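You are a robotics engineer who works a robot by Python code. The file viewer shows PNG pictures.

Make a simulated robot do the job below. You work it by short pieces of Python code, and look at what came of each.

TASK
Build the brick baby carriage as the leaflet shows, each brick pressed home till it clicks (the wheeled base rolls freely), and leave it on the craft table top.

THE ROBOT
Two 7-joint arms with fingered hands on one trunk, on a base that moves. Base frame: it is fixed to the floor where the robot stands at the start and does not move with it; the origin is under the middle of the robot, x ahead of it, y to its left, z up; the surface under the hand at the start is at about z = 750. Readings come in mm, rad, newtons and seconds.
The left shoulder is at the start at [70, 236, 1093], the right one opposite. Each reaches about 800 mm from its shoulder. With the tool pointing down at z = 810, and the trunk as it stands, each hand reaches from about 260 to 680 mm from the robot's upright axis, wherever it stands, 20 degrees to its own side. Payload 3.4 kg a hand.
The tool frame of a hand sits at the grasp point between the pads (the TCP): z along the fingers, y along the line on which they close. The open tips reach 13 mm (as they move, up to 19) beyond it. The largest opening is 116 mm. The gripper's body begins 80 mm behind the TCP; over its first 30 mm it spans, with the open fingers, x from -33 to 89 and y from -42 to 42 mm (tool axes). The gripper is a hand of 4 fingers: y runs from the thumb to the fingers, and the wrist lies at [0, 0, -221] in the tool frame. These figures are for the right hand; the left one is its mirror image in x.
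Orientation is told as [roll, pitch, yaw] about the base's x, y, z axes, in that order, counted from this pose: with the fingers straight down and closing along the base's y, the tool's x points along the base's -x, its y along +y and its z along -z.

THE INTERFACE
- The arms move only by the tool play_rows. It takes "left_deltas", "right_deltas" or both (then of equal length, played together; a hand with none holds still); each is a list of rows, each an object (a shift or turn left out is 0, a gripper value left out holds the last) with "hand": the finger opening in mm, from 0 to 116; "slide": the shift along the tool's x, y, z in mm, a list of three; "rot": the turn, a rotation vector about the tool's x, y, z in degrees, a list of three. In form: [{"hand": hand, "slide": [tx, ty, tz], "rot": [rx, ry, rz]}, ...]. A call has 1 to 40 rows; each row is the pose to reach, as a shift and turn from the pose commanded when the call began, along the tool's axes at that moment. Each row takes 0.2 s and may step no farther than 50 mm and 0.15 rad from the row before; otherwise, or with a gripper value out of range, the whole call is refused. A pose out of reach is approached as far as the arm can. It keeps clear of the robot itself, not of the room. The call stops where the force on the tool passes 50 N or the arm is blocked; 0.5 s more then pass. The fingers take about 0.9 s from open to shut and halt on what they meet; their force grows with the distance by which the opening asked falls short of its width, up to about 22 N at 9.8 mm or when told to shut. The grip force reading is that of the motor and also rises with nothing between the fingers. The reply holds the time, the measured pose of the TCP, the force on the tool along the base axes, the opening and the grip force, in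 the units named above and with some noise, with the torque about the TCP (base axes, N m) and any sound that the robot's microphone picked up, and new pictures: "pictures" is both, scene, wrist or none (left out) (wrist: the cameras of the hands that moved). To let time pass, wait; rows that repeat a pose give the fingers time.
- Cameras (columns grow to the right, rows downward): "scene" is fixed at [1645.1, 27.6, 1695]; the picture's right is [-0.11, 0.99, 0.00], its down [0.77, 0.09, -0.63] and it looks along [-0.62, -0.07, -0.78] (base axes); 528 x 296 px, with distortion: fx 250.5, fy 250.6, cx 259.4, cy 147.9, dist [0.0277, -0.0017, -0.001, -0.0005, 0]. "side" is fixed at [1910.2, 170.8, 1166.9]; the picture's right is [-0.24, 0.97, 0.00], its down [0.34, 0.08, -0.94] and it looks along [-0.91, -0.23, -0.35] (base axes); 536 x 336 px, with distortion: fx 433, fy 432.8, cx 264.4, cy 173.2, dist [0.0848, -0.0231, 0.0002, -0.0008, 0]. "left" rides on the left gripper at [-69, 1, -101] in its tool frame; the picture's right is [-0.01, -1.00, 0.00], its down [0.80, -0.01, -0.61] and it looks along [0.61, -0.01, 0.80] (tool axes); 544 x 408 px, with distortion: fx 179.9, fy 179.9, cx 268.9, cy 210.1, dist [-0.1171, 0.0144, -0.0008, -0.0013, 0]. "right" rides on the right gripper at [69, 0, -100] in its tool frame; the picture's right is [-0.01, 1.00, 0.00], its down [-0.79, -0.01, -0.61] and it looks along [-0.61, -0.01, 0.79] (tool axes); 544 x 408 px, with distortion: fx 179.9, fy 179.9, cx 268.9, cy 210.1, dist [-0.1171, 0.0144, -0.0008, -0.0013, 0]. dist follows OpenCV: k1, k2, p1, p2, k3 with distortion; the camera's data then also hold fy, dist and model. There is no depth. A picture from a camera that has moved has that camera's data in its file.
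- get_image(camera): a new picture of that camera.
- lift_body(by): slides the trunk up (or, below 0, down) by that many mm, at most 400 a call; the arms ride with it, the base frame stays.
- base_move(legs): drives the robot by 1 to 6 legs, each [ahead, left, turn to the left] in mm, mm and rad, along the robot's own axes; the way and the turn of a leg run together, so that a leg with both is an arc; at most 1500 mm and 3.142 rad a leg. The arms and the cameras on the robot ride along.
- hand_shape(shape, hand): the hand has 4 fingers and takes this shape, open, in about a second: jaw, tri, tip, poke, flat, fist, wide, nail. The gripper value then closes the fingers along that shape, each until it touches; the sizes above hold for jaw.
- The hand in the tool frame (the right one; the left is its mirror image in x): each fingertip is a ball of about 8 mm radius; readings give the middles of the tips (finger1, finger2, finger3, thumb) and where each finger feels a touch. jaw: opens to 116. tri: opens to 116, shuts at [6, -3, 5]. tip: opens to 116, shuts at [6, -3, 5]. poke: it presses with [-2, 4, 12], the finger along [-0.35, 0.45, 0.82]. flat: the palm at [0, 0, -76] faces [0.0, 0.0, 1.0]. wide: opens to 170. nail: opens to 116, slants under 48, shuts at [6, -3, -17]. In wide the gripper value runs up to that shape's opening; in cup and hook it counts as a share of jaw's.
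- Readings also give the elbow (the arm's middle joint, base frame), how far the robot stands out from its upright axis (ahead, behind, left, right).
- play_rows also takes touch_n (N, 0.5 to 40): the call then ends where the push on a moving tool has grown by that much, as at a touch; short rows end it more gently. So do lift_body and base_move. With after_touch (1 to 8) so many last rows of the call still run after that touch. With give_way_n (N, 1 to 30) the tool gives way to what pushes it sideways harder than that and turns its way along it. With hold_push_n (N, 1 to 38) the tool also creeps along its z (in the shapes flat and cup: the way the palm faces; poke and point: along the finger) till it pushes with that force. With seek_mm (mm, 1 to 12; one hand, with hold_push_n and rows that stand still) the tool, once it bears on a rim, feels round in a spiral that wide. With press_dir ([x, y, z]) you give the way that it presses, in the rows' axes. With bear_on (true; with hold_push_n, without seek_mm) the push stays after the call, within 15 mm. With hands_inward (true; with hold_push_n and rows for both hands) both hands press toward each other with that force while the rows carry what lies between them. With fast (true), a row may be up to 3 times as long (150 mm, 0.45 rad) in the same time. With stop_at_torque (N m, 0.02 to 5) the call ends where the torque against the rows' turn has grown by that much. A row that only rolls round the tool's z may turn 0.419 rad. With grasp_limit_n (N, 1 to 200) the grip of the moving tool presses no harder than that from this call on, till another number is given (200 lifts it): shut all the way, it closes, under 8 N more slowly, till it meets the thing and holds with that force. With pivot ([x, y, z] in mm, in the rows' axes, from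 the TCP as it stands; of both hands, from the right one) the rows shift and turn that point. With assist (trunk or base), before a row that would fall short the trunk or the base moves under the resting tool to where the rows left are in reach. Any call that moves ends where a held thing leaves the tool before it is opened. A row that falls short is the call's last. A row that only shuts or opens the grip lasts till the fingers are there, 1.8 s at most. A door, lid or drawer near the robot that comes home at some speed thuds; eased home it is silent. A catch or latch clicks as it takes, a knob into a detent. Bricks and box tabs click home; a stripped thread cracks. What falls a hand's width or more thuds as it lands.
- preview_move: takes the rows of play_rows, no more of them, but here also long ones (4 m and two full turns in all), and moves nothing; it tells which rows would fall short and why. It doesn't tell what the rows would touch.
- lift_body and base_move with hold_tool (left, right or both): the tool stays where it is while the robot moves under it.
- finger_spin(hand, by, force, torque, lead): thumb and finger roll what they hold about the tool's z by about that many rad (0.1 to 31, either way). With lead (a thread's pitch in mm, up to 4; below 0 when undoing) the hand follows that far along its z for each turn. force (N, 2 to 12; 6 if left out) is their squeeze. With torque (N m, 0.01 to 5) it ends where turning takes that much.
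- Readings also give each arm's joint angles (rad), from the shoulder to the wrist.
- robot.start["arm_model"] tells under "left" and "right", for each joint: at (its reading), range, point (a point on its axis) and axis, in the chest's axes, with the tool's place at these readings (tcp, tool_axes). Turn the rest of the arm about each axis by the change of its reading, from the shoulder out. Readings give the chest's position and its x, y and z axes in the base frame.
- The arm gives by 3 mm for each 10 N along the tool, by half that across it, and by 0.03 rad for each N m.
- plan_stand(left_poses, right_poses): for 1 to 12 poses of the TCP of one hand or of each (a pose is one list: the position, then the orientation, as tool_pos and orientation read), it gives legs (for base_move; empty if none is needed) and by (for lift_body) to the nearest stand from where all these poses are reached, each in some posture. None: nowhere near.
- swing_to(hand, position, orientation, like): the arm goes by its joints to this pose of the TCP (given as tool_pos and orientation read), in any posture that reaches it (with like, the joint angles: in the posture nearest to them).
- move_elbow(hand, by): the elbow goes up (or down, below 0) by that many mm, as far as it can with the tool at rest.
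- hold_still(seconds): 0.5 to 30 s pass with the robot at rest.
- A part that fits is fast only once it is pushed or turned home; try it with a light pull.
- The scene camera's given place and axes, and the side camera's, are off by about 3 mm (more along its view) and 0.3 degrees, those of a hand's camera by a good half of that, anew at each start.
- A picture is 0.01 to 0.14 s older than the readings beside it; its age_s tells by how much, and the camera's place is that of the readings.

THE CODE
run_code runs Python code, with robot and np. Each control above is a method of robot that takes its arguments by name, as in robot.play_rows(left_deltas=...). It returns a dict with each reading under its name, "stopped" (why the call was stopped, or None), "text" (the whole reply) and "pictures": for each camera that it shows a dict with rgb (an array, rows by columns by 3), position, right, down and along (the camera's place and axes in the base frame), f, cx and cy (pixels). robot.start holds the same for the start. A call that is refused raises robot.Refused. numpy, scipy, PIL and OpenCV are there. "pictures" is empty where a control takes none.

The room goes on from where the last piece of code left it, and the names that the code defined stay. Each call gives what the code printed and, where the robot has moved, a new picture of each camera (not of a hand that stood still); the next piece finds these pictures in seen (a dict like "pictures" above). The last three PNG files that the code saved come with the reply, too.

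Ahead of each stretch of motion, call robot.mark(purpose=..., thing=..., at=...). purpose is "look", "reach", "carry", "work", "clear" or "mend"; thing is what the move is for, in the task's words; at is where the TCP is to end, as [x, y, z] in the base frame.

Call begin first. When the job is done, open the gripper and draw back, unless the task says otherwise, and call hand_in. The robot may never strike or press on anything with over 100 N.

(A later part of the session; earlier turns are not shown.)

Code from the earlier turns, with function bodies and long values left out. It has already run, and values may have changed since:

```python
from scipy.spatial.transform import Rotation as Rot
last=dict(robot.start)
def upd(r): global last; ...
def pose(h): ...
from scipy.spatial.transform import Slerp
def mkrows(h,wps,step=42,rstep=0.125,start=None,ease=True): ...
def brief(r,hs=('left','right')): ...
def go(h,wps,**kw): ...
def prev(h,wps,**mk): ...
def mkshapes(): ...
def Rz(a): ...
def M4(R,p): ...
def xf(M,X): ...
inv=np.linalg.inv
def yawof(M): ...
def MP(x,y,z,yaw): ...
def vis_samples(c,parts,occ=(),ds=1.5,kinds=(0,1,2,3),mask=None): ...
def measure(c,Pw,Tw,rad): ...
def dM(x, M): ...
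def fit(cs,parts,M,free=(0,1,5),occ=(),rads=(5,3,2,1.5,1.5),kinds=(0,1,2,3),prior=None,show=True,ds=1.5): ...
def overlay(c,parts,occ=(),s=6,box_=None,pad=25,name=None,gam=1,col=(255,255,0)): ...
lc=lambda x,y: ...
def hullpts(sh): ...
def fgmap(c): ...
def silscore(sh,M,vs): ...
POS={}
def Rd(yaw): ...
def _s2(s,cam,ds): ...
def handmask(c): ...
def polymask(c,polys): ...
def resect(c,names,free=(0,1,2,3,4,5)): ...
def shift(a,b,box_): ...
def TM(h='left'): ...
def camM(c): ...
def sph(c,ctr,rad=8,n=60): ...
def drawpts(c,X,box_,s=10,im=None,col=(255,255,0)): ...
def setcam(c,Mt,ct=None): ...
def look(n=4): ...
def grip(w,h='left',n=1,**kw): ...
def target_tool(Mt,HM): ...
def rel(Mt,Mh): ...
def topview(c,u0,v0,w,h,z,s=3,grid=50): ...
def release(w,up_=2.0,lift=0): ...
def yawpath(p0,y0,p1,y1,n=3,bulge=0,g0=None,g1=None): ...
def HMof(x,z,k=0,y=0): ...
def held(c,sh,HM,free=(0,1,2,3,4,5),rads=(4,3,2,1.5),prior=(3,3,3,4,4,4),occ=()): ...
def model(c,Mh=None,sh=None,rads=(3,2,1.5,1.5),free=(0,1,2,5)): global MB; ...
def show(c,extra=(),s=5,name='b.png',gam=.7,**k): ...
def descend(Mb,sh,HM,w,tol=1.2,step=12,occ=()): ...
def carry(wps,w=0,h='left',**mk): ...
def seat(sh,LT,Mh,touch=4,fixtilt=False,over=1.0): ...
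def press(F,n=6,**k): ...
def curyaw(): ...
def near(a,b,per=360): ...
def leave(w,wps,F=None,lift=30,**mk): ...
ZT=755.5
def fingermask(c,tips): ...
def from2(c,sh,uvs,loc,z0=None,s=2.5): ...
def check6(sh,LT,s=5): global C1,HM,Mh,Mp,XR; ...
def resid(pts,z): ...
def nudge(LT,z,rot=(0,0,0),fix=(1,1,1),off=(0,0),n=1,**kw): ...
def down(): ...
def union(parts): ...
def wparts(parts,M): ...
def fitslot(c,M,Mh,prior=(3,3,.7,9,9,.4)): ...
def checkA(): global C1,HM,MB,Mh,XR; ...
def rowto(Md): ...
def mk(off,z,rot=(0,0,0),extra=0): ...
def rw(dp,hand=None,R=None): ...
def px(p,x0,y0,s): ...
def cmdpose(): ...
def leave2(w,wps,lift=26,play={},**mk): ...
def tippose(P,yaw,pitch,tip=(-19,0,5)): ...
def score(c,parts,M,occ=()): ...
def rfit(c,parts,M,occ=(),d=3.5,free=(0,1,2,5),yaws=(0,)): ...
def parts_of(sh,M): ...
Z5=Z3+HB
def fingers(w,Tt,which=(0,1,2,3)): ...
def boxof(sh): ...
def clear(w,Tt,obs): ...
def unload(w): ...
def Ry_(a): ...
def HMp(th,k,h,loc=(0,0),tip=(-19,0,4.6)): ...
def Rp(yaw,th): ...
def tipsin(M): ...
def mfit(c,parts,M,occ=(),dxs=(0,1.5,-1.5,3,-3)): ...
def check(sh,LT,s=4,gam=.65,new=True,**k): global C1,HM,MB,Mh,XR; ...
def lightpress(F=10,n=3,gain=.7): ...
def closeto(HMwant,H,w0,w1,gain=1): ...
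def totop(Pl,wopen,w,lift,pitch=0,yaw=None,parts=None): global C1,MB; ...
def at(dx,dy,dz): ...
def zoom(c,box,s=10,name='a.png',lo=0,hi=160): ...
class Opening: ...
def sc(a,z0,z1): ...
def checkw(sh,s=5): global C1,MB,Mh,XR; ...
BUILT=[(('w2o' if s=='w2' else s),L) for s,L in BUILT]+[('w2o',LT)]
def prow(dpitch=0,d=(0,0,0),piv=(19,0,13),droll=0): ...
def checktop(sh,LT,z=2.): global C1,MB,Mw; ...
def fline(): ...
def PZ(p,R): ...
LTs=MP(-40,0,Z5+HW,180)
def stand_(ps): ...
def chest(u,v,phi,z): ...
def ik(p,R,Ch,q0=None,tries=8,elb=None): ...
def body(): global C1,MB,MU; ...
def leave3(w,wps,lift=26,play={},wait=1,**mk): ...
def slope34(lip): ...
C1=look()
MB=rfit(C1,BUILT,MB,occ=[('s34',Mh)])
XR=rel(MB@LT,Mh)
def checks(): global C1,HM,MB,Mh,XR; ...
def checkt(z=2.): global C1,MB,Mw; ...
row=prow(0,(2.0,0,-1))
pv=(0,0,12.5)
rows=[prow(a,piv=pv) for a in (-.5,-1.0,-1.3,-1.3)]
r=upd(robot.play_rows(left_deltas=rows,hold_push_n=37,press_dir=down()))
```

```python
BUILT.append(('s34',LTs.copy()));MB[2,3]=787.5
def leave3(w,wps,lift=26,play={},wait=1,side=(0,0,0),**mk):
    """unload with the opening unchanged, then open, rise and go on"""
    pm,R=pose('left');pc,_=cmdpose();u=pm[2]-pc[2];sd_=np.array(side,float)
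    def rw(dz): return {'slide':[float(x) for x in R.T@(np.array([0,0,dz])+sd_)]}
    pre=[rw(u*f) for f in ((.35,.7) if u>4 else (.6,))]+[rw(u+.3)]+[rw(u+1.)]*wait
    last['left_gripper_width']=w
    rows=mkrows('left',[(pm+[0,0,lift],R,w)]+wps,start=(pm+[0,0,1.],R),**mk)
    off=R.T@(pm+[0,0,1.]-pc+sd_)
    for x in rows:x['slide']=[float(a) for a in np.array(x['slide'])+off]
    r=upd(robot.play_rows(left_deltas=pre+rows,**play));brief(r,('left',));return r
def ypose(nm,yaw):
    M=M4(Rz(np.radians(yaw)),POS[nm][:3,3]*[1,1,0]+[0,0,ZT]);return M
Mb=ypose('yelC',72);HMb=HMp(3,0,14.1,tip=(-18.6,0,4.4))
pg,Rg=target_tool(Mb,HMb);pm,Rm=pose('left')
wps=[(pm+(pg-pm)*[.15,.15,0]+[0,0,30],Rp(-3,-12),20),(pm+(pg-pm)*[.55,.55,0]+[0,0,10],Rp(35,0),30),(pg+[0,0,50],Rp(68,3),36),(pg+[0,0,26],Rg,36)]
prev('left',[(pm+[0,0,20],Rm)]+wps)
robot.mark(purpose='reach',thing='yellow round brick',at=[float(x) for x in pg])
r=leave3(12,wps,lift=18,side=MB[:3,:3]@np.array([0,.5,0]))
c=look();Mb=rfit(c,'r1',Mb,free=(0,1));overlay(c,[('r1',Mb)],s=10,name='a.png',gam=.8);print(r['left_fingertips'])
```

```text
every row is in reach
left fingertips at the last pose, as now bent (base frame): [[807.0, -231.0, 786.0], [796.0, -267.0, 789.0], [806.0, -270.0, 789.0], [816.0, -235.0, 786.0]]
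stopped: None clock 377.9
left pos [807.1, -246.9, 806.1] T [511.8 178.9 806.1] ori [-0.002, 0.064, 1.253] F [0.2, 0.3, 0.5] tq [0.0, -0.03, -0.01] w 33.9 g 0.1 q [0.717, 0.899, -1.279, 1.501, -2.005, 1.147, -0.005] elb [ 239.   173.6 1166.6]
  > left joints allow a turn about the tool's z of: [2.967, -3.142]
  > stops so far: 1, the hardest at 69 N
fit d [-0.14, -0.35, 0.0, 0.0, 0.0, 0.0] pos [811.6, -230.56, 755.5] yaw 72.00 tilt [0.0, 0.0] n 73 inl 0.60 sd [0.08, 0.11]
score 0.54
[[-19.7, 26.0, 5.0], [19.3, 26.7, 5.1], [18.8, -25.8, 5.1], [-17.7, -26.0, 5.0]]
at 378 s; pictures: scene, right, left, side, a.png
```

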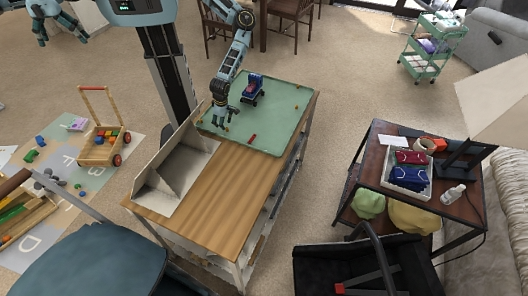

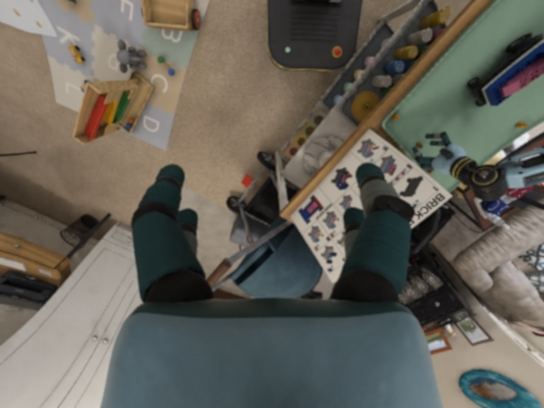

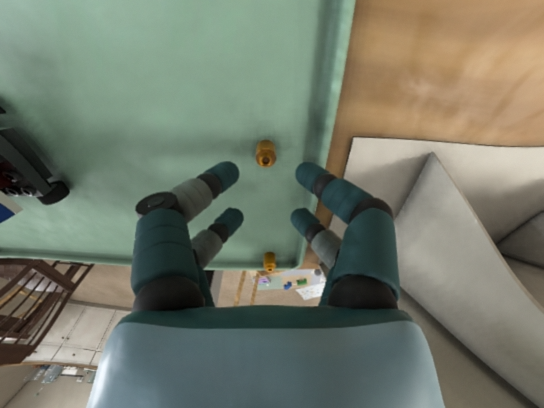

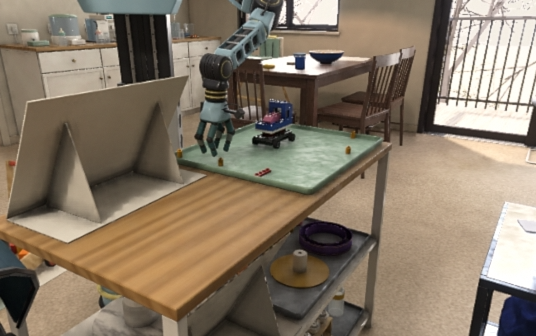

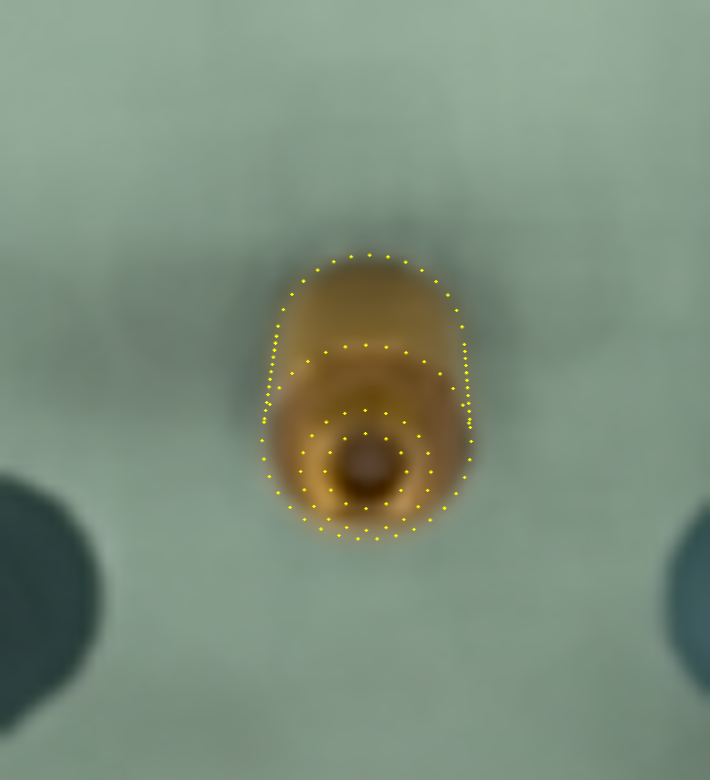

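```python
def ydesc(Mb,HMb,w=None):
    p,R=target_tool(Mb,HMb);p0,_=pose('left')
    r=go('left',[(p+[0,0,10],R,w),(p,R,w)],step=12)
    c=look(8);M=fit(c,'r1',Mb,free=(0,1),rads=(4,3,2,1.5));Mz=fit(c,'r1',M,free=(0,1,2),rads=(2,1.5,1.5));H=inv(TM())@M
    print('in tool',np.round(H[:3,3],2),'want',np.round(HMb[:3,3],2));print(tipsin(M));return c,M,H
c,M,H=ydesc(Mb,HMb)
overlay(c,[('r1',M)],s=14,name='a.png',gam=.8,pad=22)
```

```text
stopped: None clock 379.0
left pos [806.8, -250.0, 776.8] T [512.5 175.8 776.8] ori [-0.005, 0.056, 1.26] F [1.1, -0.5, 0.2] tq [-0.05, -0.01, 0.02] w 33.9 g 0.0 q [0.684, 0.843, -1.299, 1.419, -2.044, 1.084, -0.002] elb [ 246.2  164.9 1153.7]
  > left joints allow a turn about the tool's z of: [2.967, -3.142]
  > stops so far: 1, the hardest at 69 N
fit d [1.85, 0.22, 0.0, 0.0, 0.0, 0.0] pos [813.44, -230.34, 755.5] yaw 72.00 tilt [0.0, 0.0] n 69 inl 0.63 sd [0.07, 0.09]
fit d [-0.32, -1.18, -2.63, 0.0, 0.0, 0.0] pos [813.12, -231.52, 752.87] yaw 72.00 tilt [0.0, 0.0] n 69 inl 0.82 sd [0.11, 0.3, 0.6]
in tool [-21.9  -0.2  20.1] want [-19.3   0.   18.5]
[[ -1.5  26.3  15.1]
 [-40.4  26.9  17.2]
 [-39.7 -25.6  17.4]
 [ -3.3 -25.7  15.4]]
at 379 s; pictures: scene, left, side, a.png
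```

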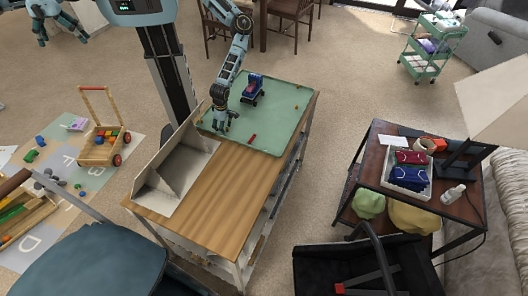

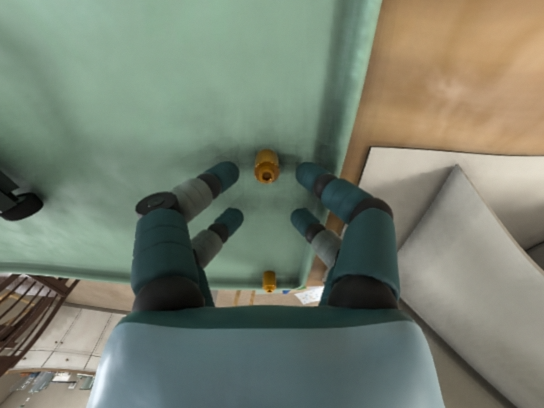

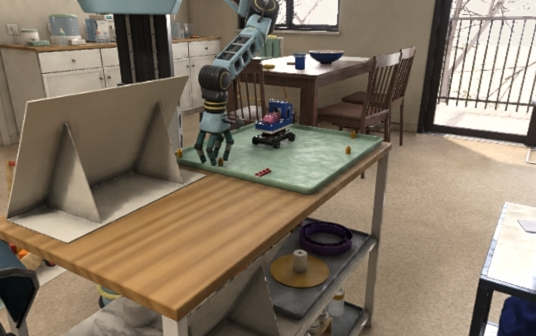

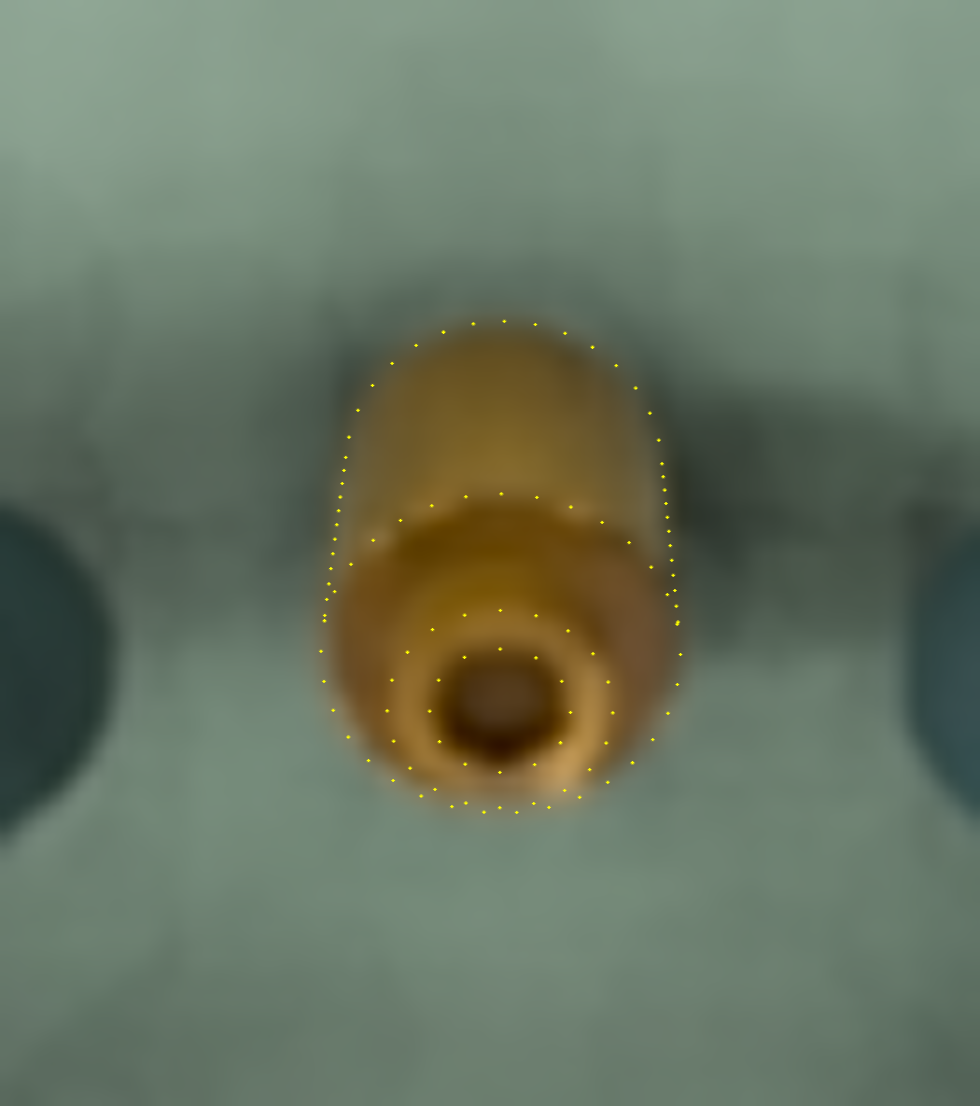

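```python
def yclose(HMb,H,gain=.85,w1=4):
    d=(H[:3,3]-HMb[:3,3])*gain;d[1]=0 if abs(d[1])<1.2 else d[1]
    rows=[{'slide':d.tolist(),'hand':28.},{'slide':d.tolist(),'hand':24.},{'slide':d.tolist(),'hand':float(w1)},{'slide':d.tolist(),'hand':float(w1)}]
    r=upd(robot.play_rows(left_deltas=rows));brief(r,('left',));print(r['left_fingertips']);return r
r=yclose(HMb,H)
c=look(8);Mh=fit(c,'r1',M,free=(0,1),rads=(3,2,1.5));Mq=fit(c,'r1',Mh,free=(0,1,2,3,4),rads=(2,1.5,1.5),prior=(3,3,1,4,4,4));HM=inv(TM())@Mh;print(np.round(HM[:3,3],2));print(tipsin(Mh))
overlay(c,[('r1',Mh)],s=14,name='a.png',gam=.8,pad=22);CY=c
```

```text
stopped: None clock 380.6
left pos [807.0, -249.6, 774.2] T [512.6 176.3 774.2] ori [-0.007, 0.054, 1.26] F [-0.1, 0.4, -0.2] tq [-0.05, 0.01, 0.0] w 13.6 g 11.1 q [0.684, 0.84, -1.299, 1.407, -2.042, 1.079, -0.01] elb [ 246.3  165.3 1153.5]
  > left_mean force: [-0.08, 0.03, 0.09]
  > left_touch: [[-18.8, 7.1, 4.6], -, -, [-19.3, -8.3, 4.1]]
  > right_mean force: [0.0, -0.23, -0.03]
  > left joints allow a turn about the tool's z of: [2.967, -3.142]
  > stops so far: 1, the hardest at 69 N
[[-19.3, 13.1, 4.1], [18.9, 6.2, 3.0], [19.6, -8.5, 2.6], [-18.8, -15.5, 4.0]]
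fit d [1.03, -1.25, 0.0, 0.0, 0.0, 0.0] pos [814.48, -231.59, 755.5] yaw 72.00 tilt [0.0, 0.0] n 36 inl 0.63 sd [0.12, 0.1]
fit d [-0.07, -0.18, -0.37, -0.19, 0.74, 0.0] pos [814.4, -231.78, 755.13] yaw 72.00 tilt [0.74, 0.19] n 38 inl 0.70 sd [0.16, 0.23, 0.44, 0.58, 0.58]
[-20.4  -1.5  17.6]
[[ -0.4  14.7  13.5]
 [-38.5   7.7  16.7]
 [-39.1  -7.   17.2]
 [ -0.8 -13.9  13.8]]
at 381 s; pictures: scene, left, side, a.png
```

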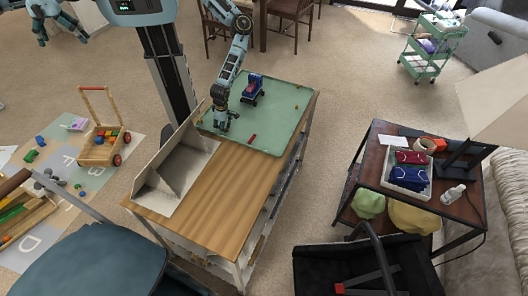

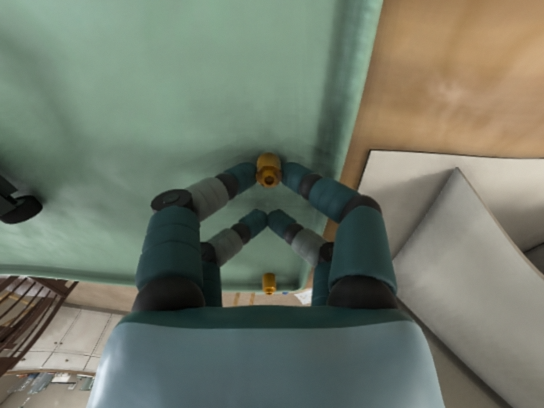

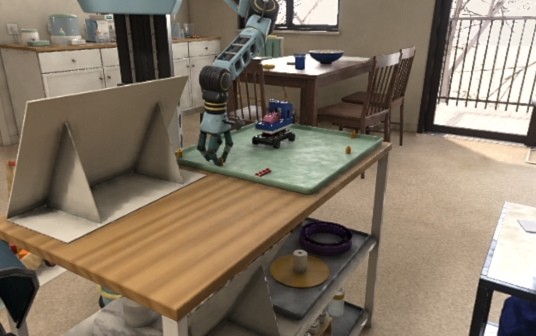

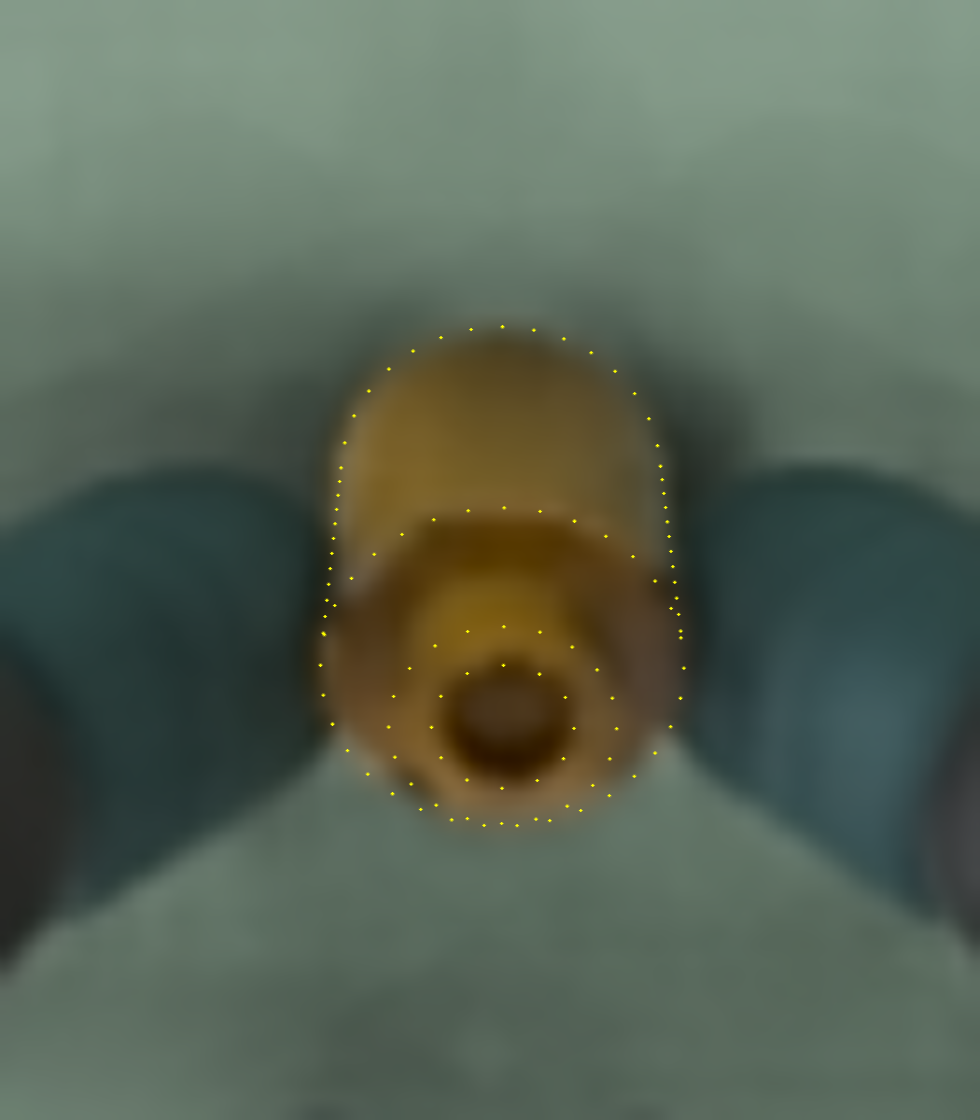

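```python
LT=MP(56,24,Z5,180)
def ycarry(zh=11,hi=45,via=None):
    pm,Rm=pose('left');pf,Rf=at(0,0,zh);sl=Slerp([0,1],Rot.from_matrix([Rm,Rf]))
    wps=[(pm+[0,0,20],Rm)]
    if via is None: wps+=[(pm+(pf-pm)*[.45,.45,0]+[0,0,pf[2]-pm[2]+hi*.2],sl(.5).as_matrix())]
    else: wps+=via
    wps+=[(at(14,0,zh+hi*.3)[0],sl(.97).as_matrix()),(pf+[0,0,4],Rf),(pf,Rf)]
    return wps
wps=ycarry();pr_=prev('left',wps,step=34)
robot.mark(purpose='carry',thing='yellow round brick',at=[float(x) for x in at(0,0,0)[0]])
r=carry(wps,w=0,step=34);print(r['left_fingertips'])
def checky(free=(0,1,3,4),prior=(1,1,.5,1,1,1),s=8,upd_=True,first=False):
    global C1,Mh,HM,MB,XR
    C1=look(8);Mh=fit(C1,'r1',C1['TM']@HM,free=free,rads=(2,1.5,1.5),prior=prior);H=inv(C1['TM'])@Mh
    print('  in tool',np.round(H[:3,3],2).tolist(),'drot',np.round(np.degrees(Rot.from_matrix(H[:3,:3]@HM[:3,:3].T).as_rotvec()),2).tolist())
    if upd_: HM=H
    MB=(rfit if first else mfit)(C1,BUILT,MB,[('r1',Mh)]);XR=rel(MB@LT,Mh)
    overlay(C1,wparts(BUILT,MB)+[('r1',Mh)],s=s,name='b.png',gam=.65,box_=(195,100,345,250))
checky(first=True)
```

```text
every row is in reach
left fingertips at the last pose, as now bent (base frame): [[612.0, -143.0, 858.0], [650.0, -149.0, 860.0], [654.0, -135.0, 861.0], [621.0, -116.0, 858.0]]
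stopped: None clock 384.3
left pos [633.9, -134.9, 861.9] T [312.2 230.8 861.9] ori [0.002, 0.047, 2.82] F [0.6, 0.1, 0.1] tq [0.02, 0.02, -0.02] w 13.2 g 22.3 q [0.41, 1.642, -1.222, 1.96, -1.861, 0.757, 1.405] elb [  95.9  167.8 1301.1]
  > left_touch: [[-19.1, 5.9, 3.2], -, -, [-18.4, -8.7, 2.9]]
  > left joints allow a turn about the tool's z of: [4.363, -1.571]
  > stops so far: 1, the hardest at 69 N
[[-18.9, 11.8, 3.7], [19.0, 5.3, 2.8], [19.4, -4.4, 2.6], [-19.4, -14.1, 2.9]]
fit d [-0.29, 0.25, 0.0, 0.08, -0.19, 0.0] pos [615.51, -127.09, 843.32] yaw 161.35 tilt [0.35, 0.28] n 36 inl 0.80 sd [0.11, 0.12, 0.39, 0.36]
  in tool [-20.77, -1.63, 17.62] drot [0.13, 0.16, 0.01]
fit d [-0.05, -0.06, -0.25, 0.0, 0.0, -0.01] pos [553.84, -134.15, 787.25] yaw -18.90 tilt [0.0, 0.0] n 690 inl 0.74 sd [0.02, 0.02, 0.07, 0.03]
score 0.63
REL pos [-0.06, -2.66, 11.28] rot [0.38, -0.24, 0.26]
at 384 s; pictures: scene, left, side, b.png
```

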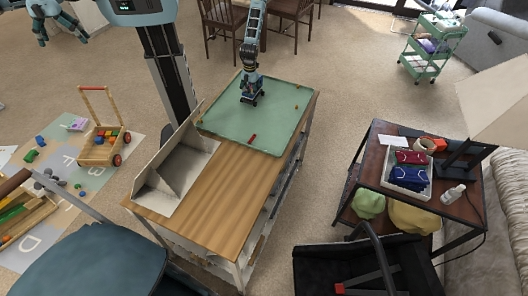

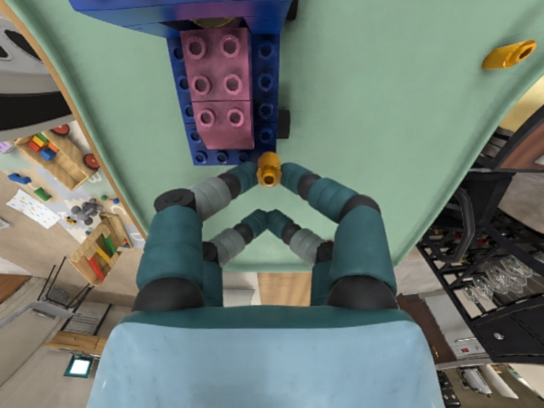

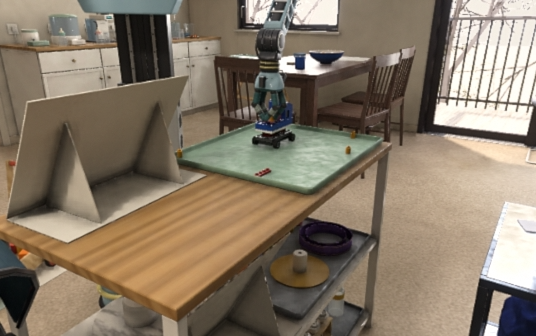

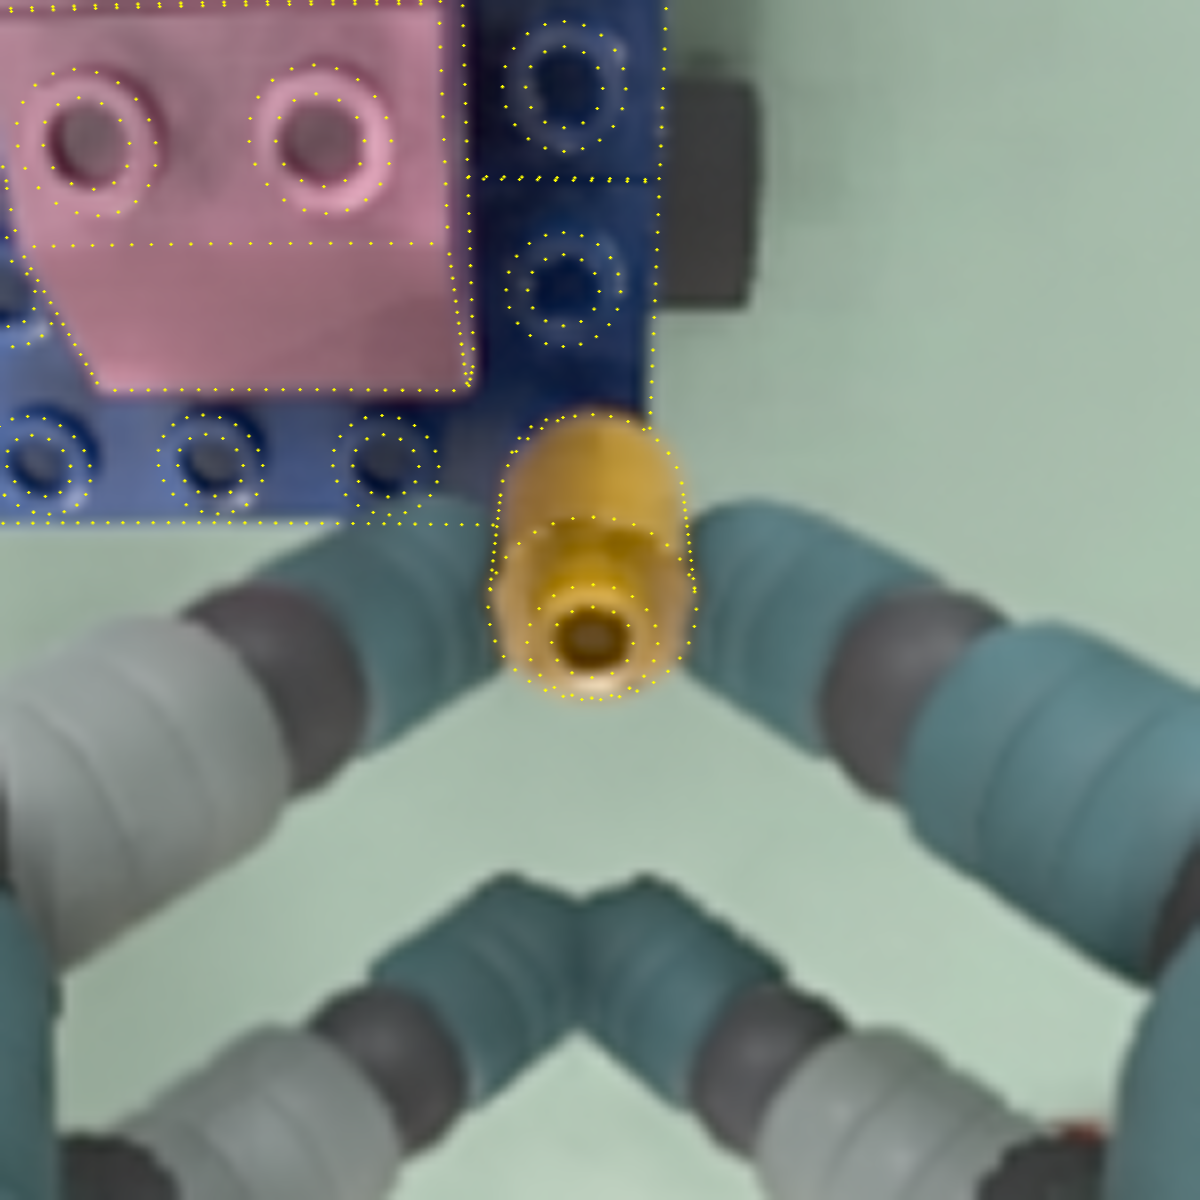

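```python
Mh=fit(C1,'r1',Mh,free=(0,1,2,3,4),rads=(2,1.5,1.5),prior=(1,1,.6,1,1,1));HM=inv(C1['TM'])@Mh;print(np.round(HM[:3,3],2));XR=rel(MB@LT,Mh)
r=nudge(LT,6.2,fix=(0,0,0),off=(0,-.2),n=2)
checky()
```

```text
fit d [0.03, 0.02, -0.11, 0.09, -0.08, 0.0] pos [615.54, -127.08, 843.22] yaw 161.35 tilt [0.27, 0.2] n 36 inl 0.79 sd [0.16, 0.13, 0.28, 0.39, 0.36]
[-20.8  -1.6  17.7]
REL pos [-0.08, -2.68, 11.17] rot [0.28, -0.19, 0.26]
nudge [-0.3  2.5  5. ] [-0. -0.  0.]
stopped: None clock 385.4
left pos [634.0, -138.6, 858.8] T [313.5 227.3 858.8] ori [0.0, 0.052, 2.818] F [-0.4, 0.9, -0.8] tq [0.02, 0.01, 0.0] w 13.2 g 22.0 q [0.401, 1.634, -1.229, 1.958, -1.883, 0.74, 1.422] elb [  95.5  167.8 1298.6]
  > left_touch: [[-19.4, 5.9, 3.0], -, -, [-19.2, -8.8, 2.4]]
  > left joints allow a turn about the tool's z of: [4.363, -1.571]
  > stops so far: 1, the hardest at 69 N
fit d [-0.02, 0.19, 0.0, 0.19, 0.04, 0.0] pos [615.73, -130.55, 840.02] yaw 161.25 tilt [0.0, -0.01] n 35 inl 0.78 sd [0.11, 0.12, 0.39, 0.36]
  in tool [-20.83, -1.83, 17.72] drot [0.17, -0.1, 0.01]
fit d [-0.01, -0.03, -0.04, 0.0, 0.0, -0.01] pos [554.68, -135.06, 789.71] yaw -18.92 tilt [0.0, 0.0] n 637 inl 0.75 sd [0.02, 0.02, 0.07, 0.03]
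  score 0.60
REL pos [-0.29, -0.06, 5.51] rot [-0.01, -0.0, 0.17]
at 385 s; pictures: scene, left, side, b.png
```

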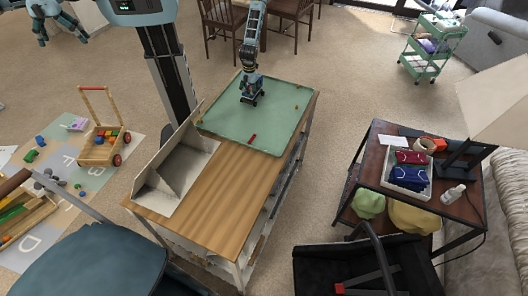

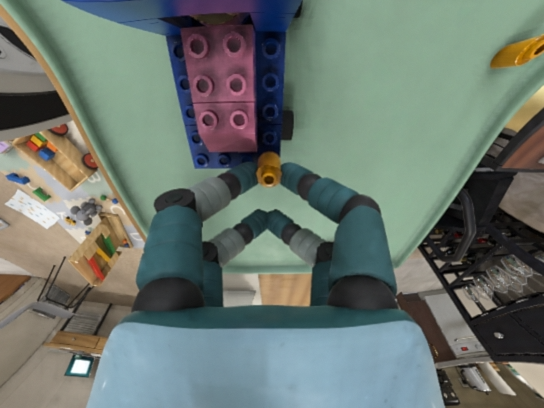

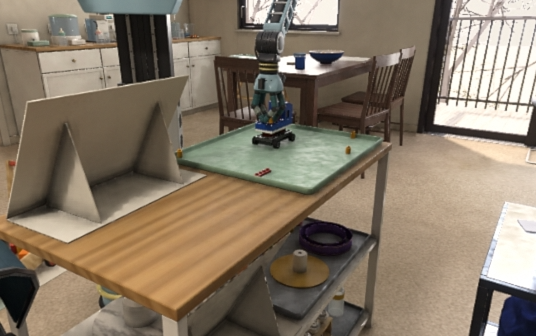

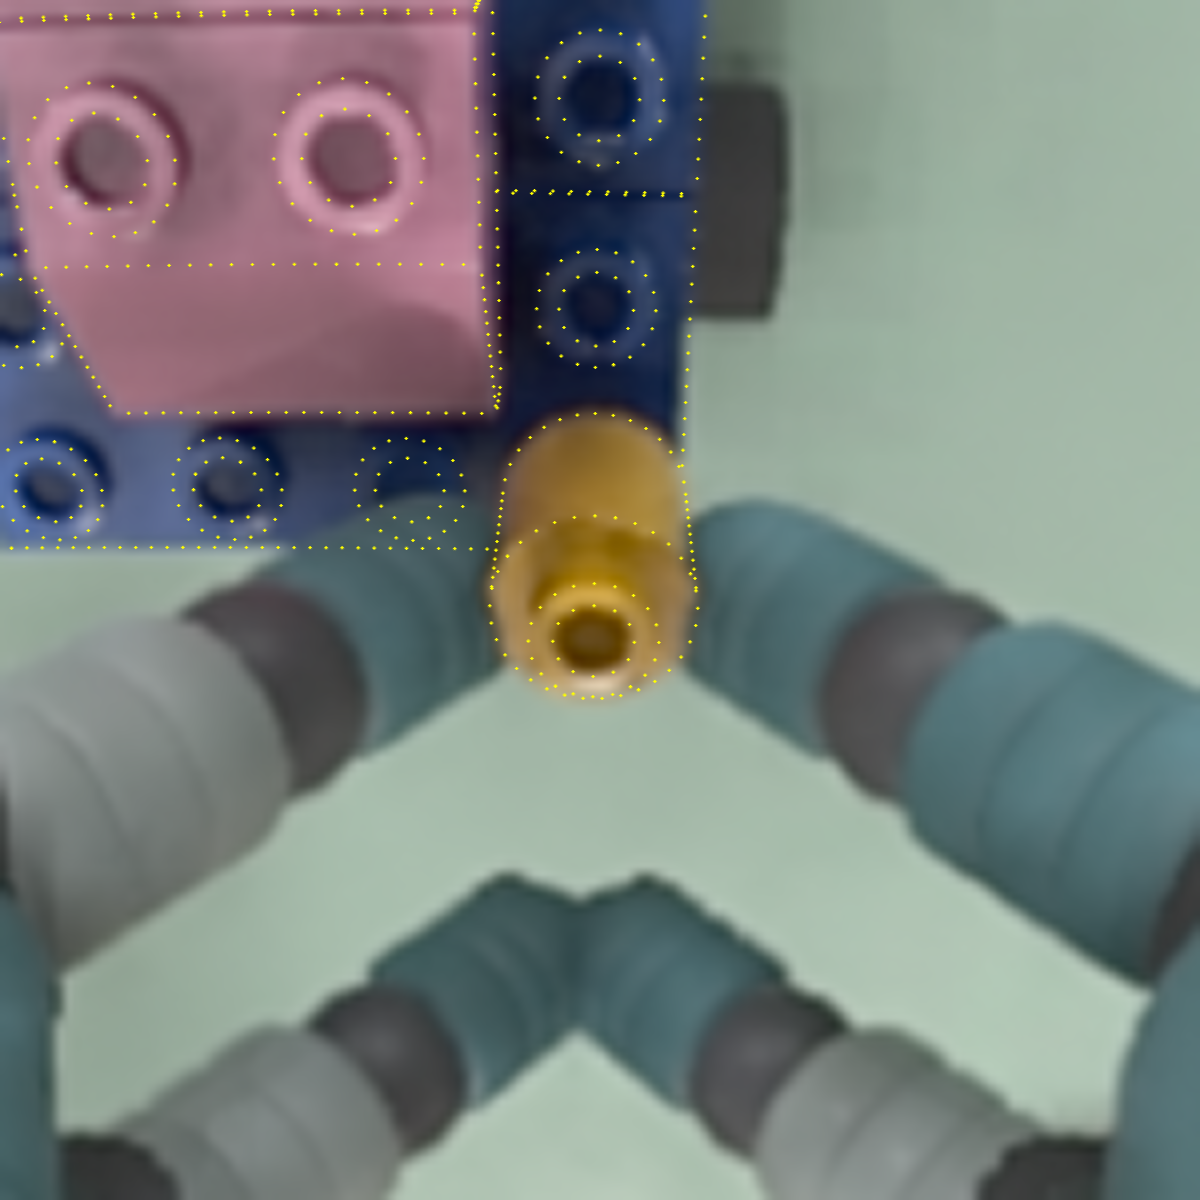

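```python
lightpress(3,3,.6)
checky(free=(0,1,2,3,4),prior=(1,1,.3,1.5,1.5,1));fline()
```

```text
stopped: None clock 386.4
left pos [632.8, -137.5, 856.0] T [312. 228. 856.] ori [-0.001, 0.053, 2.82] F [0.2, -0.3, -0.5] tq [-0.01, -0.01, 0.0] w 13.2 g 22.3 q [0.4, 1.628, -1.232, 1.951, -1.887, 0.733, 1.422] elb [  93.9  171.  1297.6]
  > left_mean force: [-0.23, 0.07, -0.05]
  > left_touch: [[-18.8, 6.8, 2.8], -, -, [-19.4, -9.1, 2.1]]
  > right_mean force: [0.47, 0.16, 0.14]
  > left joints allow a turn about the tool's z of: [4.363, -1.571]
  > stops so far: 1, the hardest at 69 N
fit d [-0.0, 0.04, -0.02, 0.27, 0.17, 0.0] pos [614.54, -129.43, 837.18] yaw 161.36 tilt [0.1, -0.32] n 36 inl 0.80 sd [0.13, 0.13, 0.15, 0.47, 0.42]
  in tool [-20.85, -1.86, 17.74] drot [0.2, -0.24, 0.01]
fit d [-0.05, -0.04, -0.08, 0.0, 0.0, 0.0] pos [553.72, -134.19, 788.83] yaw -18.80 tilt [0.0, 0.0] n 627 inl 0.72 sd [0.02, 0.02, 0.06, 0.03]
  score 0.59
REL pos [-0.04, -0.11, 3.55] rot [-0.27, -0.19, 0.16]
F carriage [ 0.3 -0.2 -0.5] line at TCP height x 50.6 y 34.8
at 386 s; pictures: scene, side, b.png
```

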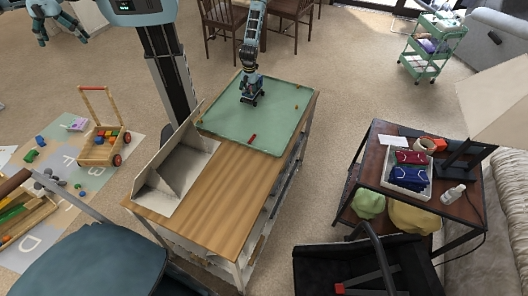

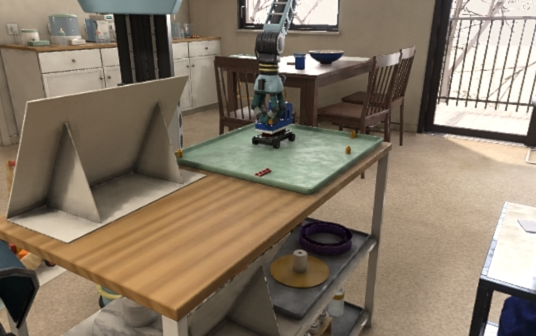

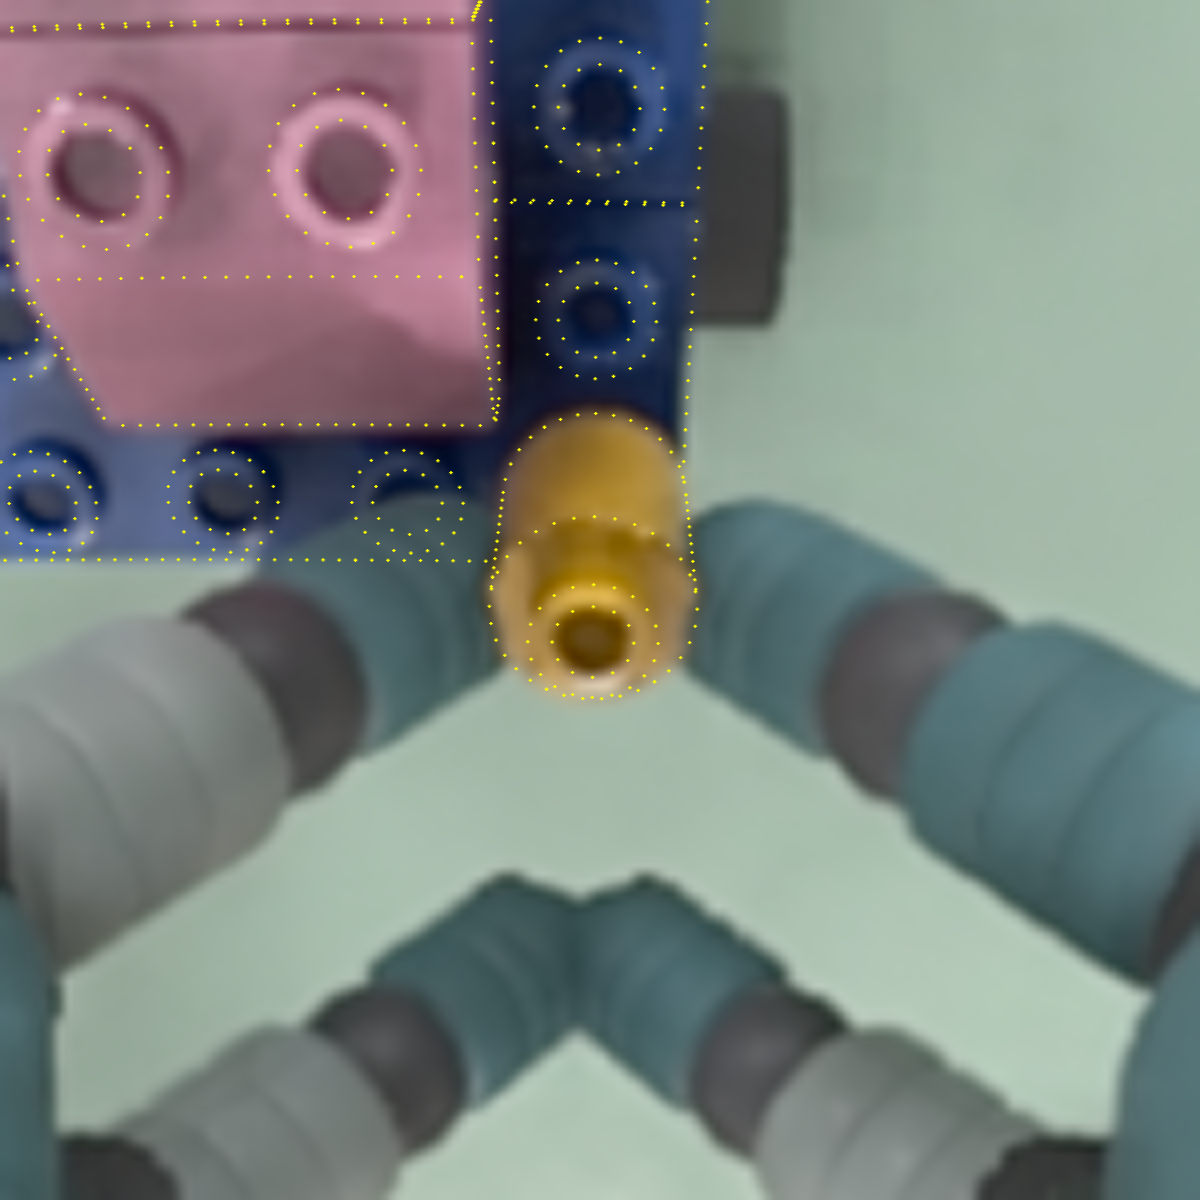

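```python
robot.mark(purpose='work',thing='yellow round brick',at=[float(x) for x in at(0,0,0)[0]])
ok=press(7,6,press_dir=down())
checky(free=(0,1,2,3,4),prior=(1,1,.5,2.5,2.5,1));fline()
```

```text
stopped: None clock 387.8
left pos [631.8, -138.5, 853.4] T [311.4 226.7 853.4] ori [-0.005, 0.05, 2.82] F [-0.6, 0.6, 6.6] tq [0.04, 0.09, -0.03] w 13.3 g 21.8 q [0.398, 1.623, -1.23, 1.946, -1.888, 0.737, 1.422] elb [  97.7  170.3 1295.8]
  > left_mean force: [0.11, 0.59, 5.09]
  > left_touch: [[-18.7, 6.0, 2.5], -, -, [-19.2, -8.9, 2.9]]
  > right_mean force: [0.02, -0.03, 0.03]
  > left joints allow a turn about the tool's z of: [4.363, -1.571]
  > stops so far: 1, the hardest at 69 N
[[-18.3, 10.7, 2.4], [19.0, 5.3, 2.8], [19.4, -4.4, 2.6], [-19.4, -14.1, 2.9]]
fit d [0.76, -0.19, 0.01, -1.1, -2.15, 0.0] pos [614.26, -130.54, 834.65] yaw 161.38 tilt [-1.96, 0.51] n 34 inl 0.80 sd [0.17, 0.15, 0.24, 0.53, 0.53]
  in tool [-20.07, -1.92, 17.77] drot [-0.37, 2.38, -0.03]
fit d [-0.03, -0.03, -0.05, 0.0, 0.0, -0.0] pos [553.64, -135.25, 787.53] yaw -18.76 tilt [0.0, 0.0] n 633 inl 0.71 sd [0.02, 0.02, 0.06, 0.03]
  score 0.60
REL pos [0.11, 0.05, 2.33] rot [-0.14, 2.02, 0.14]
F carriage [-0.8  0.4  6.6] line at TCP height x 60.2 y 23.4
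at 388 s; pictures: scene, side, b.png
```

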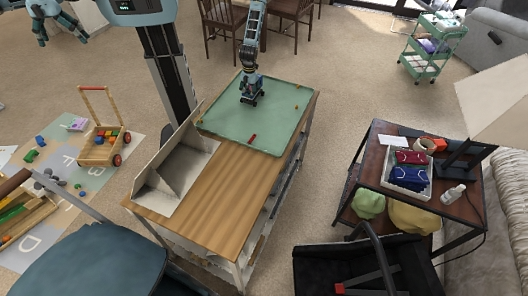

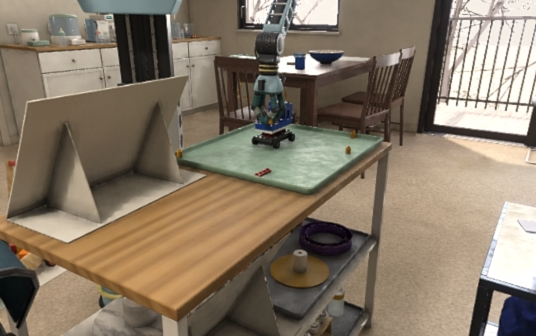

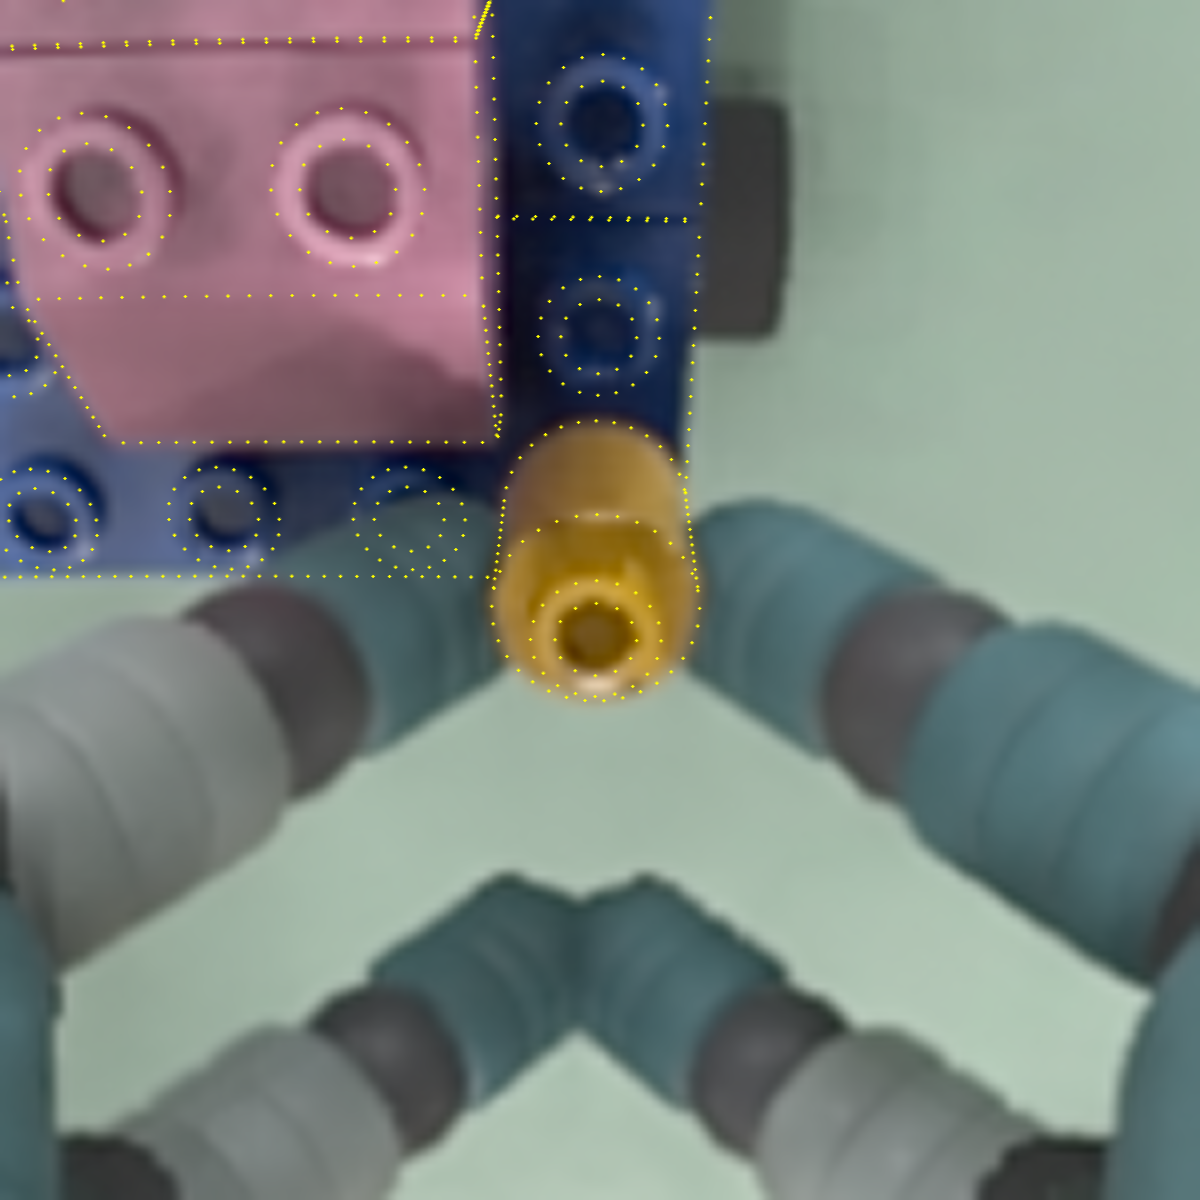

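```python
def tilt(occ=()):
    M6=fit(C1,BUILT,MB,free=(0,1,2,3,4,5),rads=(2,1.5,1.5),occ=occ,show=False)
    print('carriage tilt',np.round(np.degrees(Rot.from_matrix(MB[:3,:3].T@M6[:3,:3]).as_rotvec()),2));return M6
M6=tilt([('r1',Mh)]);rel(M6@LT,Mh)
ok=press(10,5,press_dir=down())
checky(free=(0,1,2,3,4),prior=(1,1,.5,2.5,2.5,1));fline();M6=tilt([('r1',Mh)]);rel(M6@LT,Mh)
```

```text
carriage tilt [-0.1  0.1 -0. ]
REL pos [0.07, 0.04, 2.43] rot [-0.23, 2.13, 0.14]
stopped: None clock 389.3
left pos [633.1, -138.5, 850.5] T [312.6 227.1 850.5] ori [-0.003, 0.05, 2.82] F [-0.9, 0.5, 6.4] tq [0.0, 0.14, -0.02] w 13.1 g 22.2 q [0.396, 1.613, -1.232, 1.936, -1.894, 0.735, 1.422] elb [  97.8  170.9 1292.6]
  > left_mean force: [0.15, 0.46, 6.04]
  > left_touch: [[-19.5, 6.4, 3.7], -, -, [-19.2, -9.1, 2.5]]
  > right_mean force: [-0.07, 0.19, 0.12]
  > left joints allow a turn about the tool's z of: [4.363, -1.571]
  > stops so far: 1, the hardest at 69 N
[[-18.3, 10.7, 2.4], [19.0, 5.3, 2.8], [19.4, -4.4, 2.6], [-19.4, -14.1, 2.9]]
fit d [-0.54, 0.22, -0.04, 0.35, 1.85, 0.0] pos [615.01, -130.35, 831.71] yaw 161.38 tilt [-0.08, 0.27] n 34 inl 0.92 sd [0.15, 0.14, 0.24, 0.54, 0.49]
  in tool [-20.65, -1.96, 17.79] drot [-0.25, -1.86, -0.01]
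fit d [-0.02, -0.01, -0.05, 0.0, 0.0, -0.01] pos [553.25, -134.64, 787.77] yaw -18.81 tilt [0.0, 0.0] n 615 inl 0.75 sd [0.02, 0.02, 0.06, 0.03]
  score 0.60
REL pos [-1.08, 0.02, -0.86] rot [0.23, 0.16, 0.19]
F carriage [-1.   0.2  6.4] line at TCP height x 56.1 y 15.0
carriage tilt [-0.2 -0.1  0. ]
REL pos [-1.08, 0.02, -0.75] rot [0.05, 0.1, 0.16]
at 389 s; pictures: scene, left, side, b.png
```

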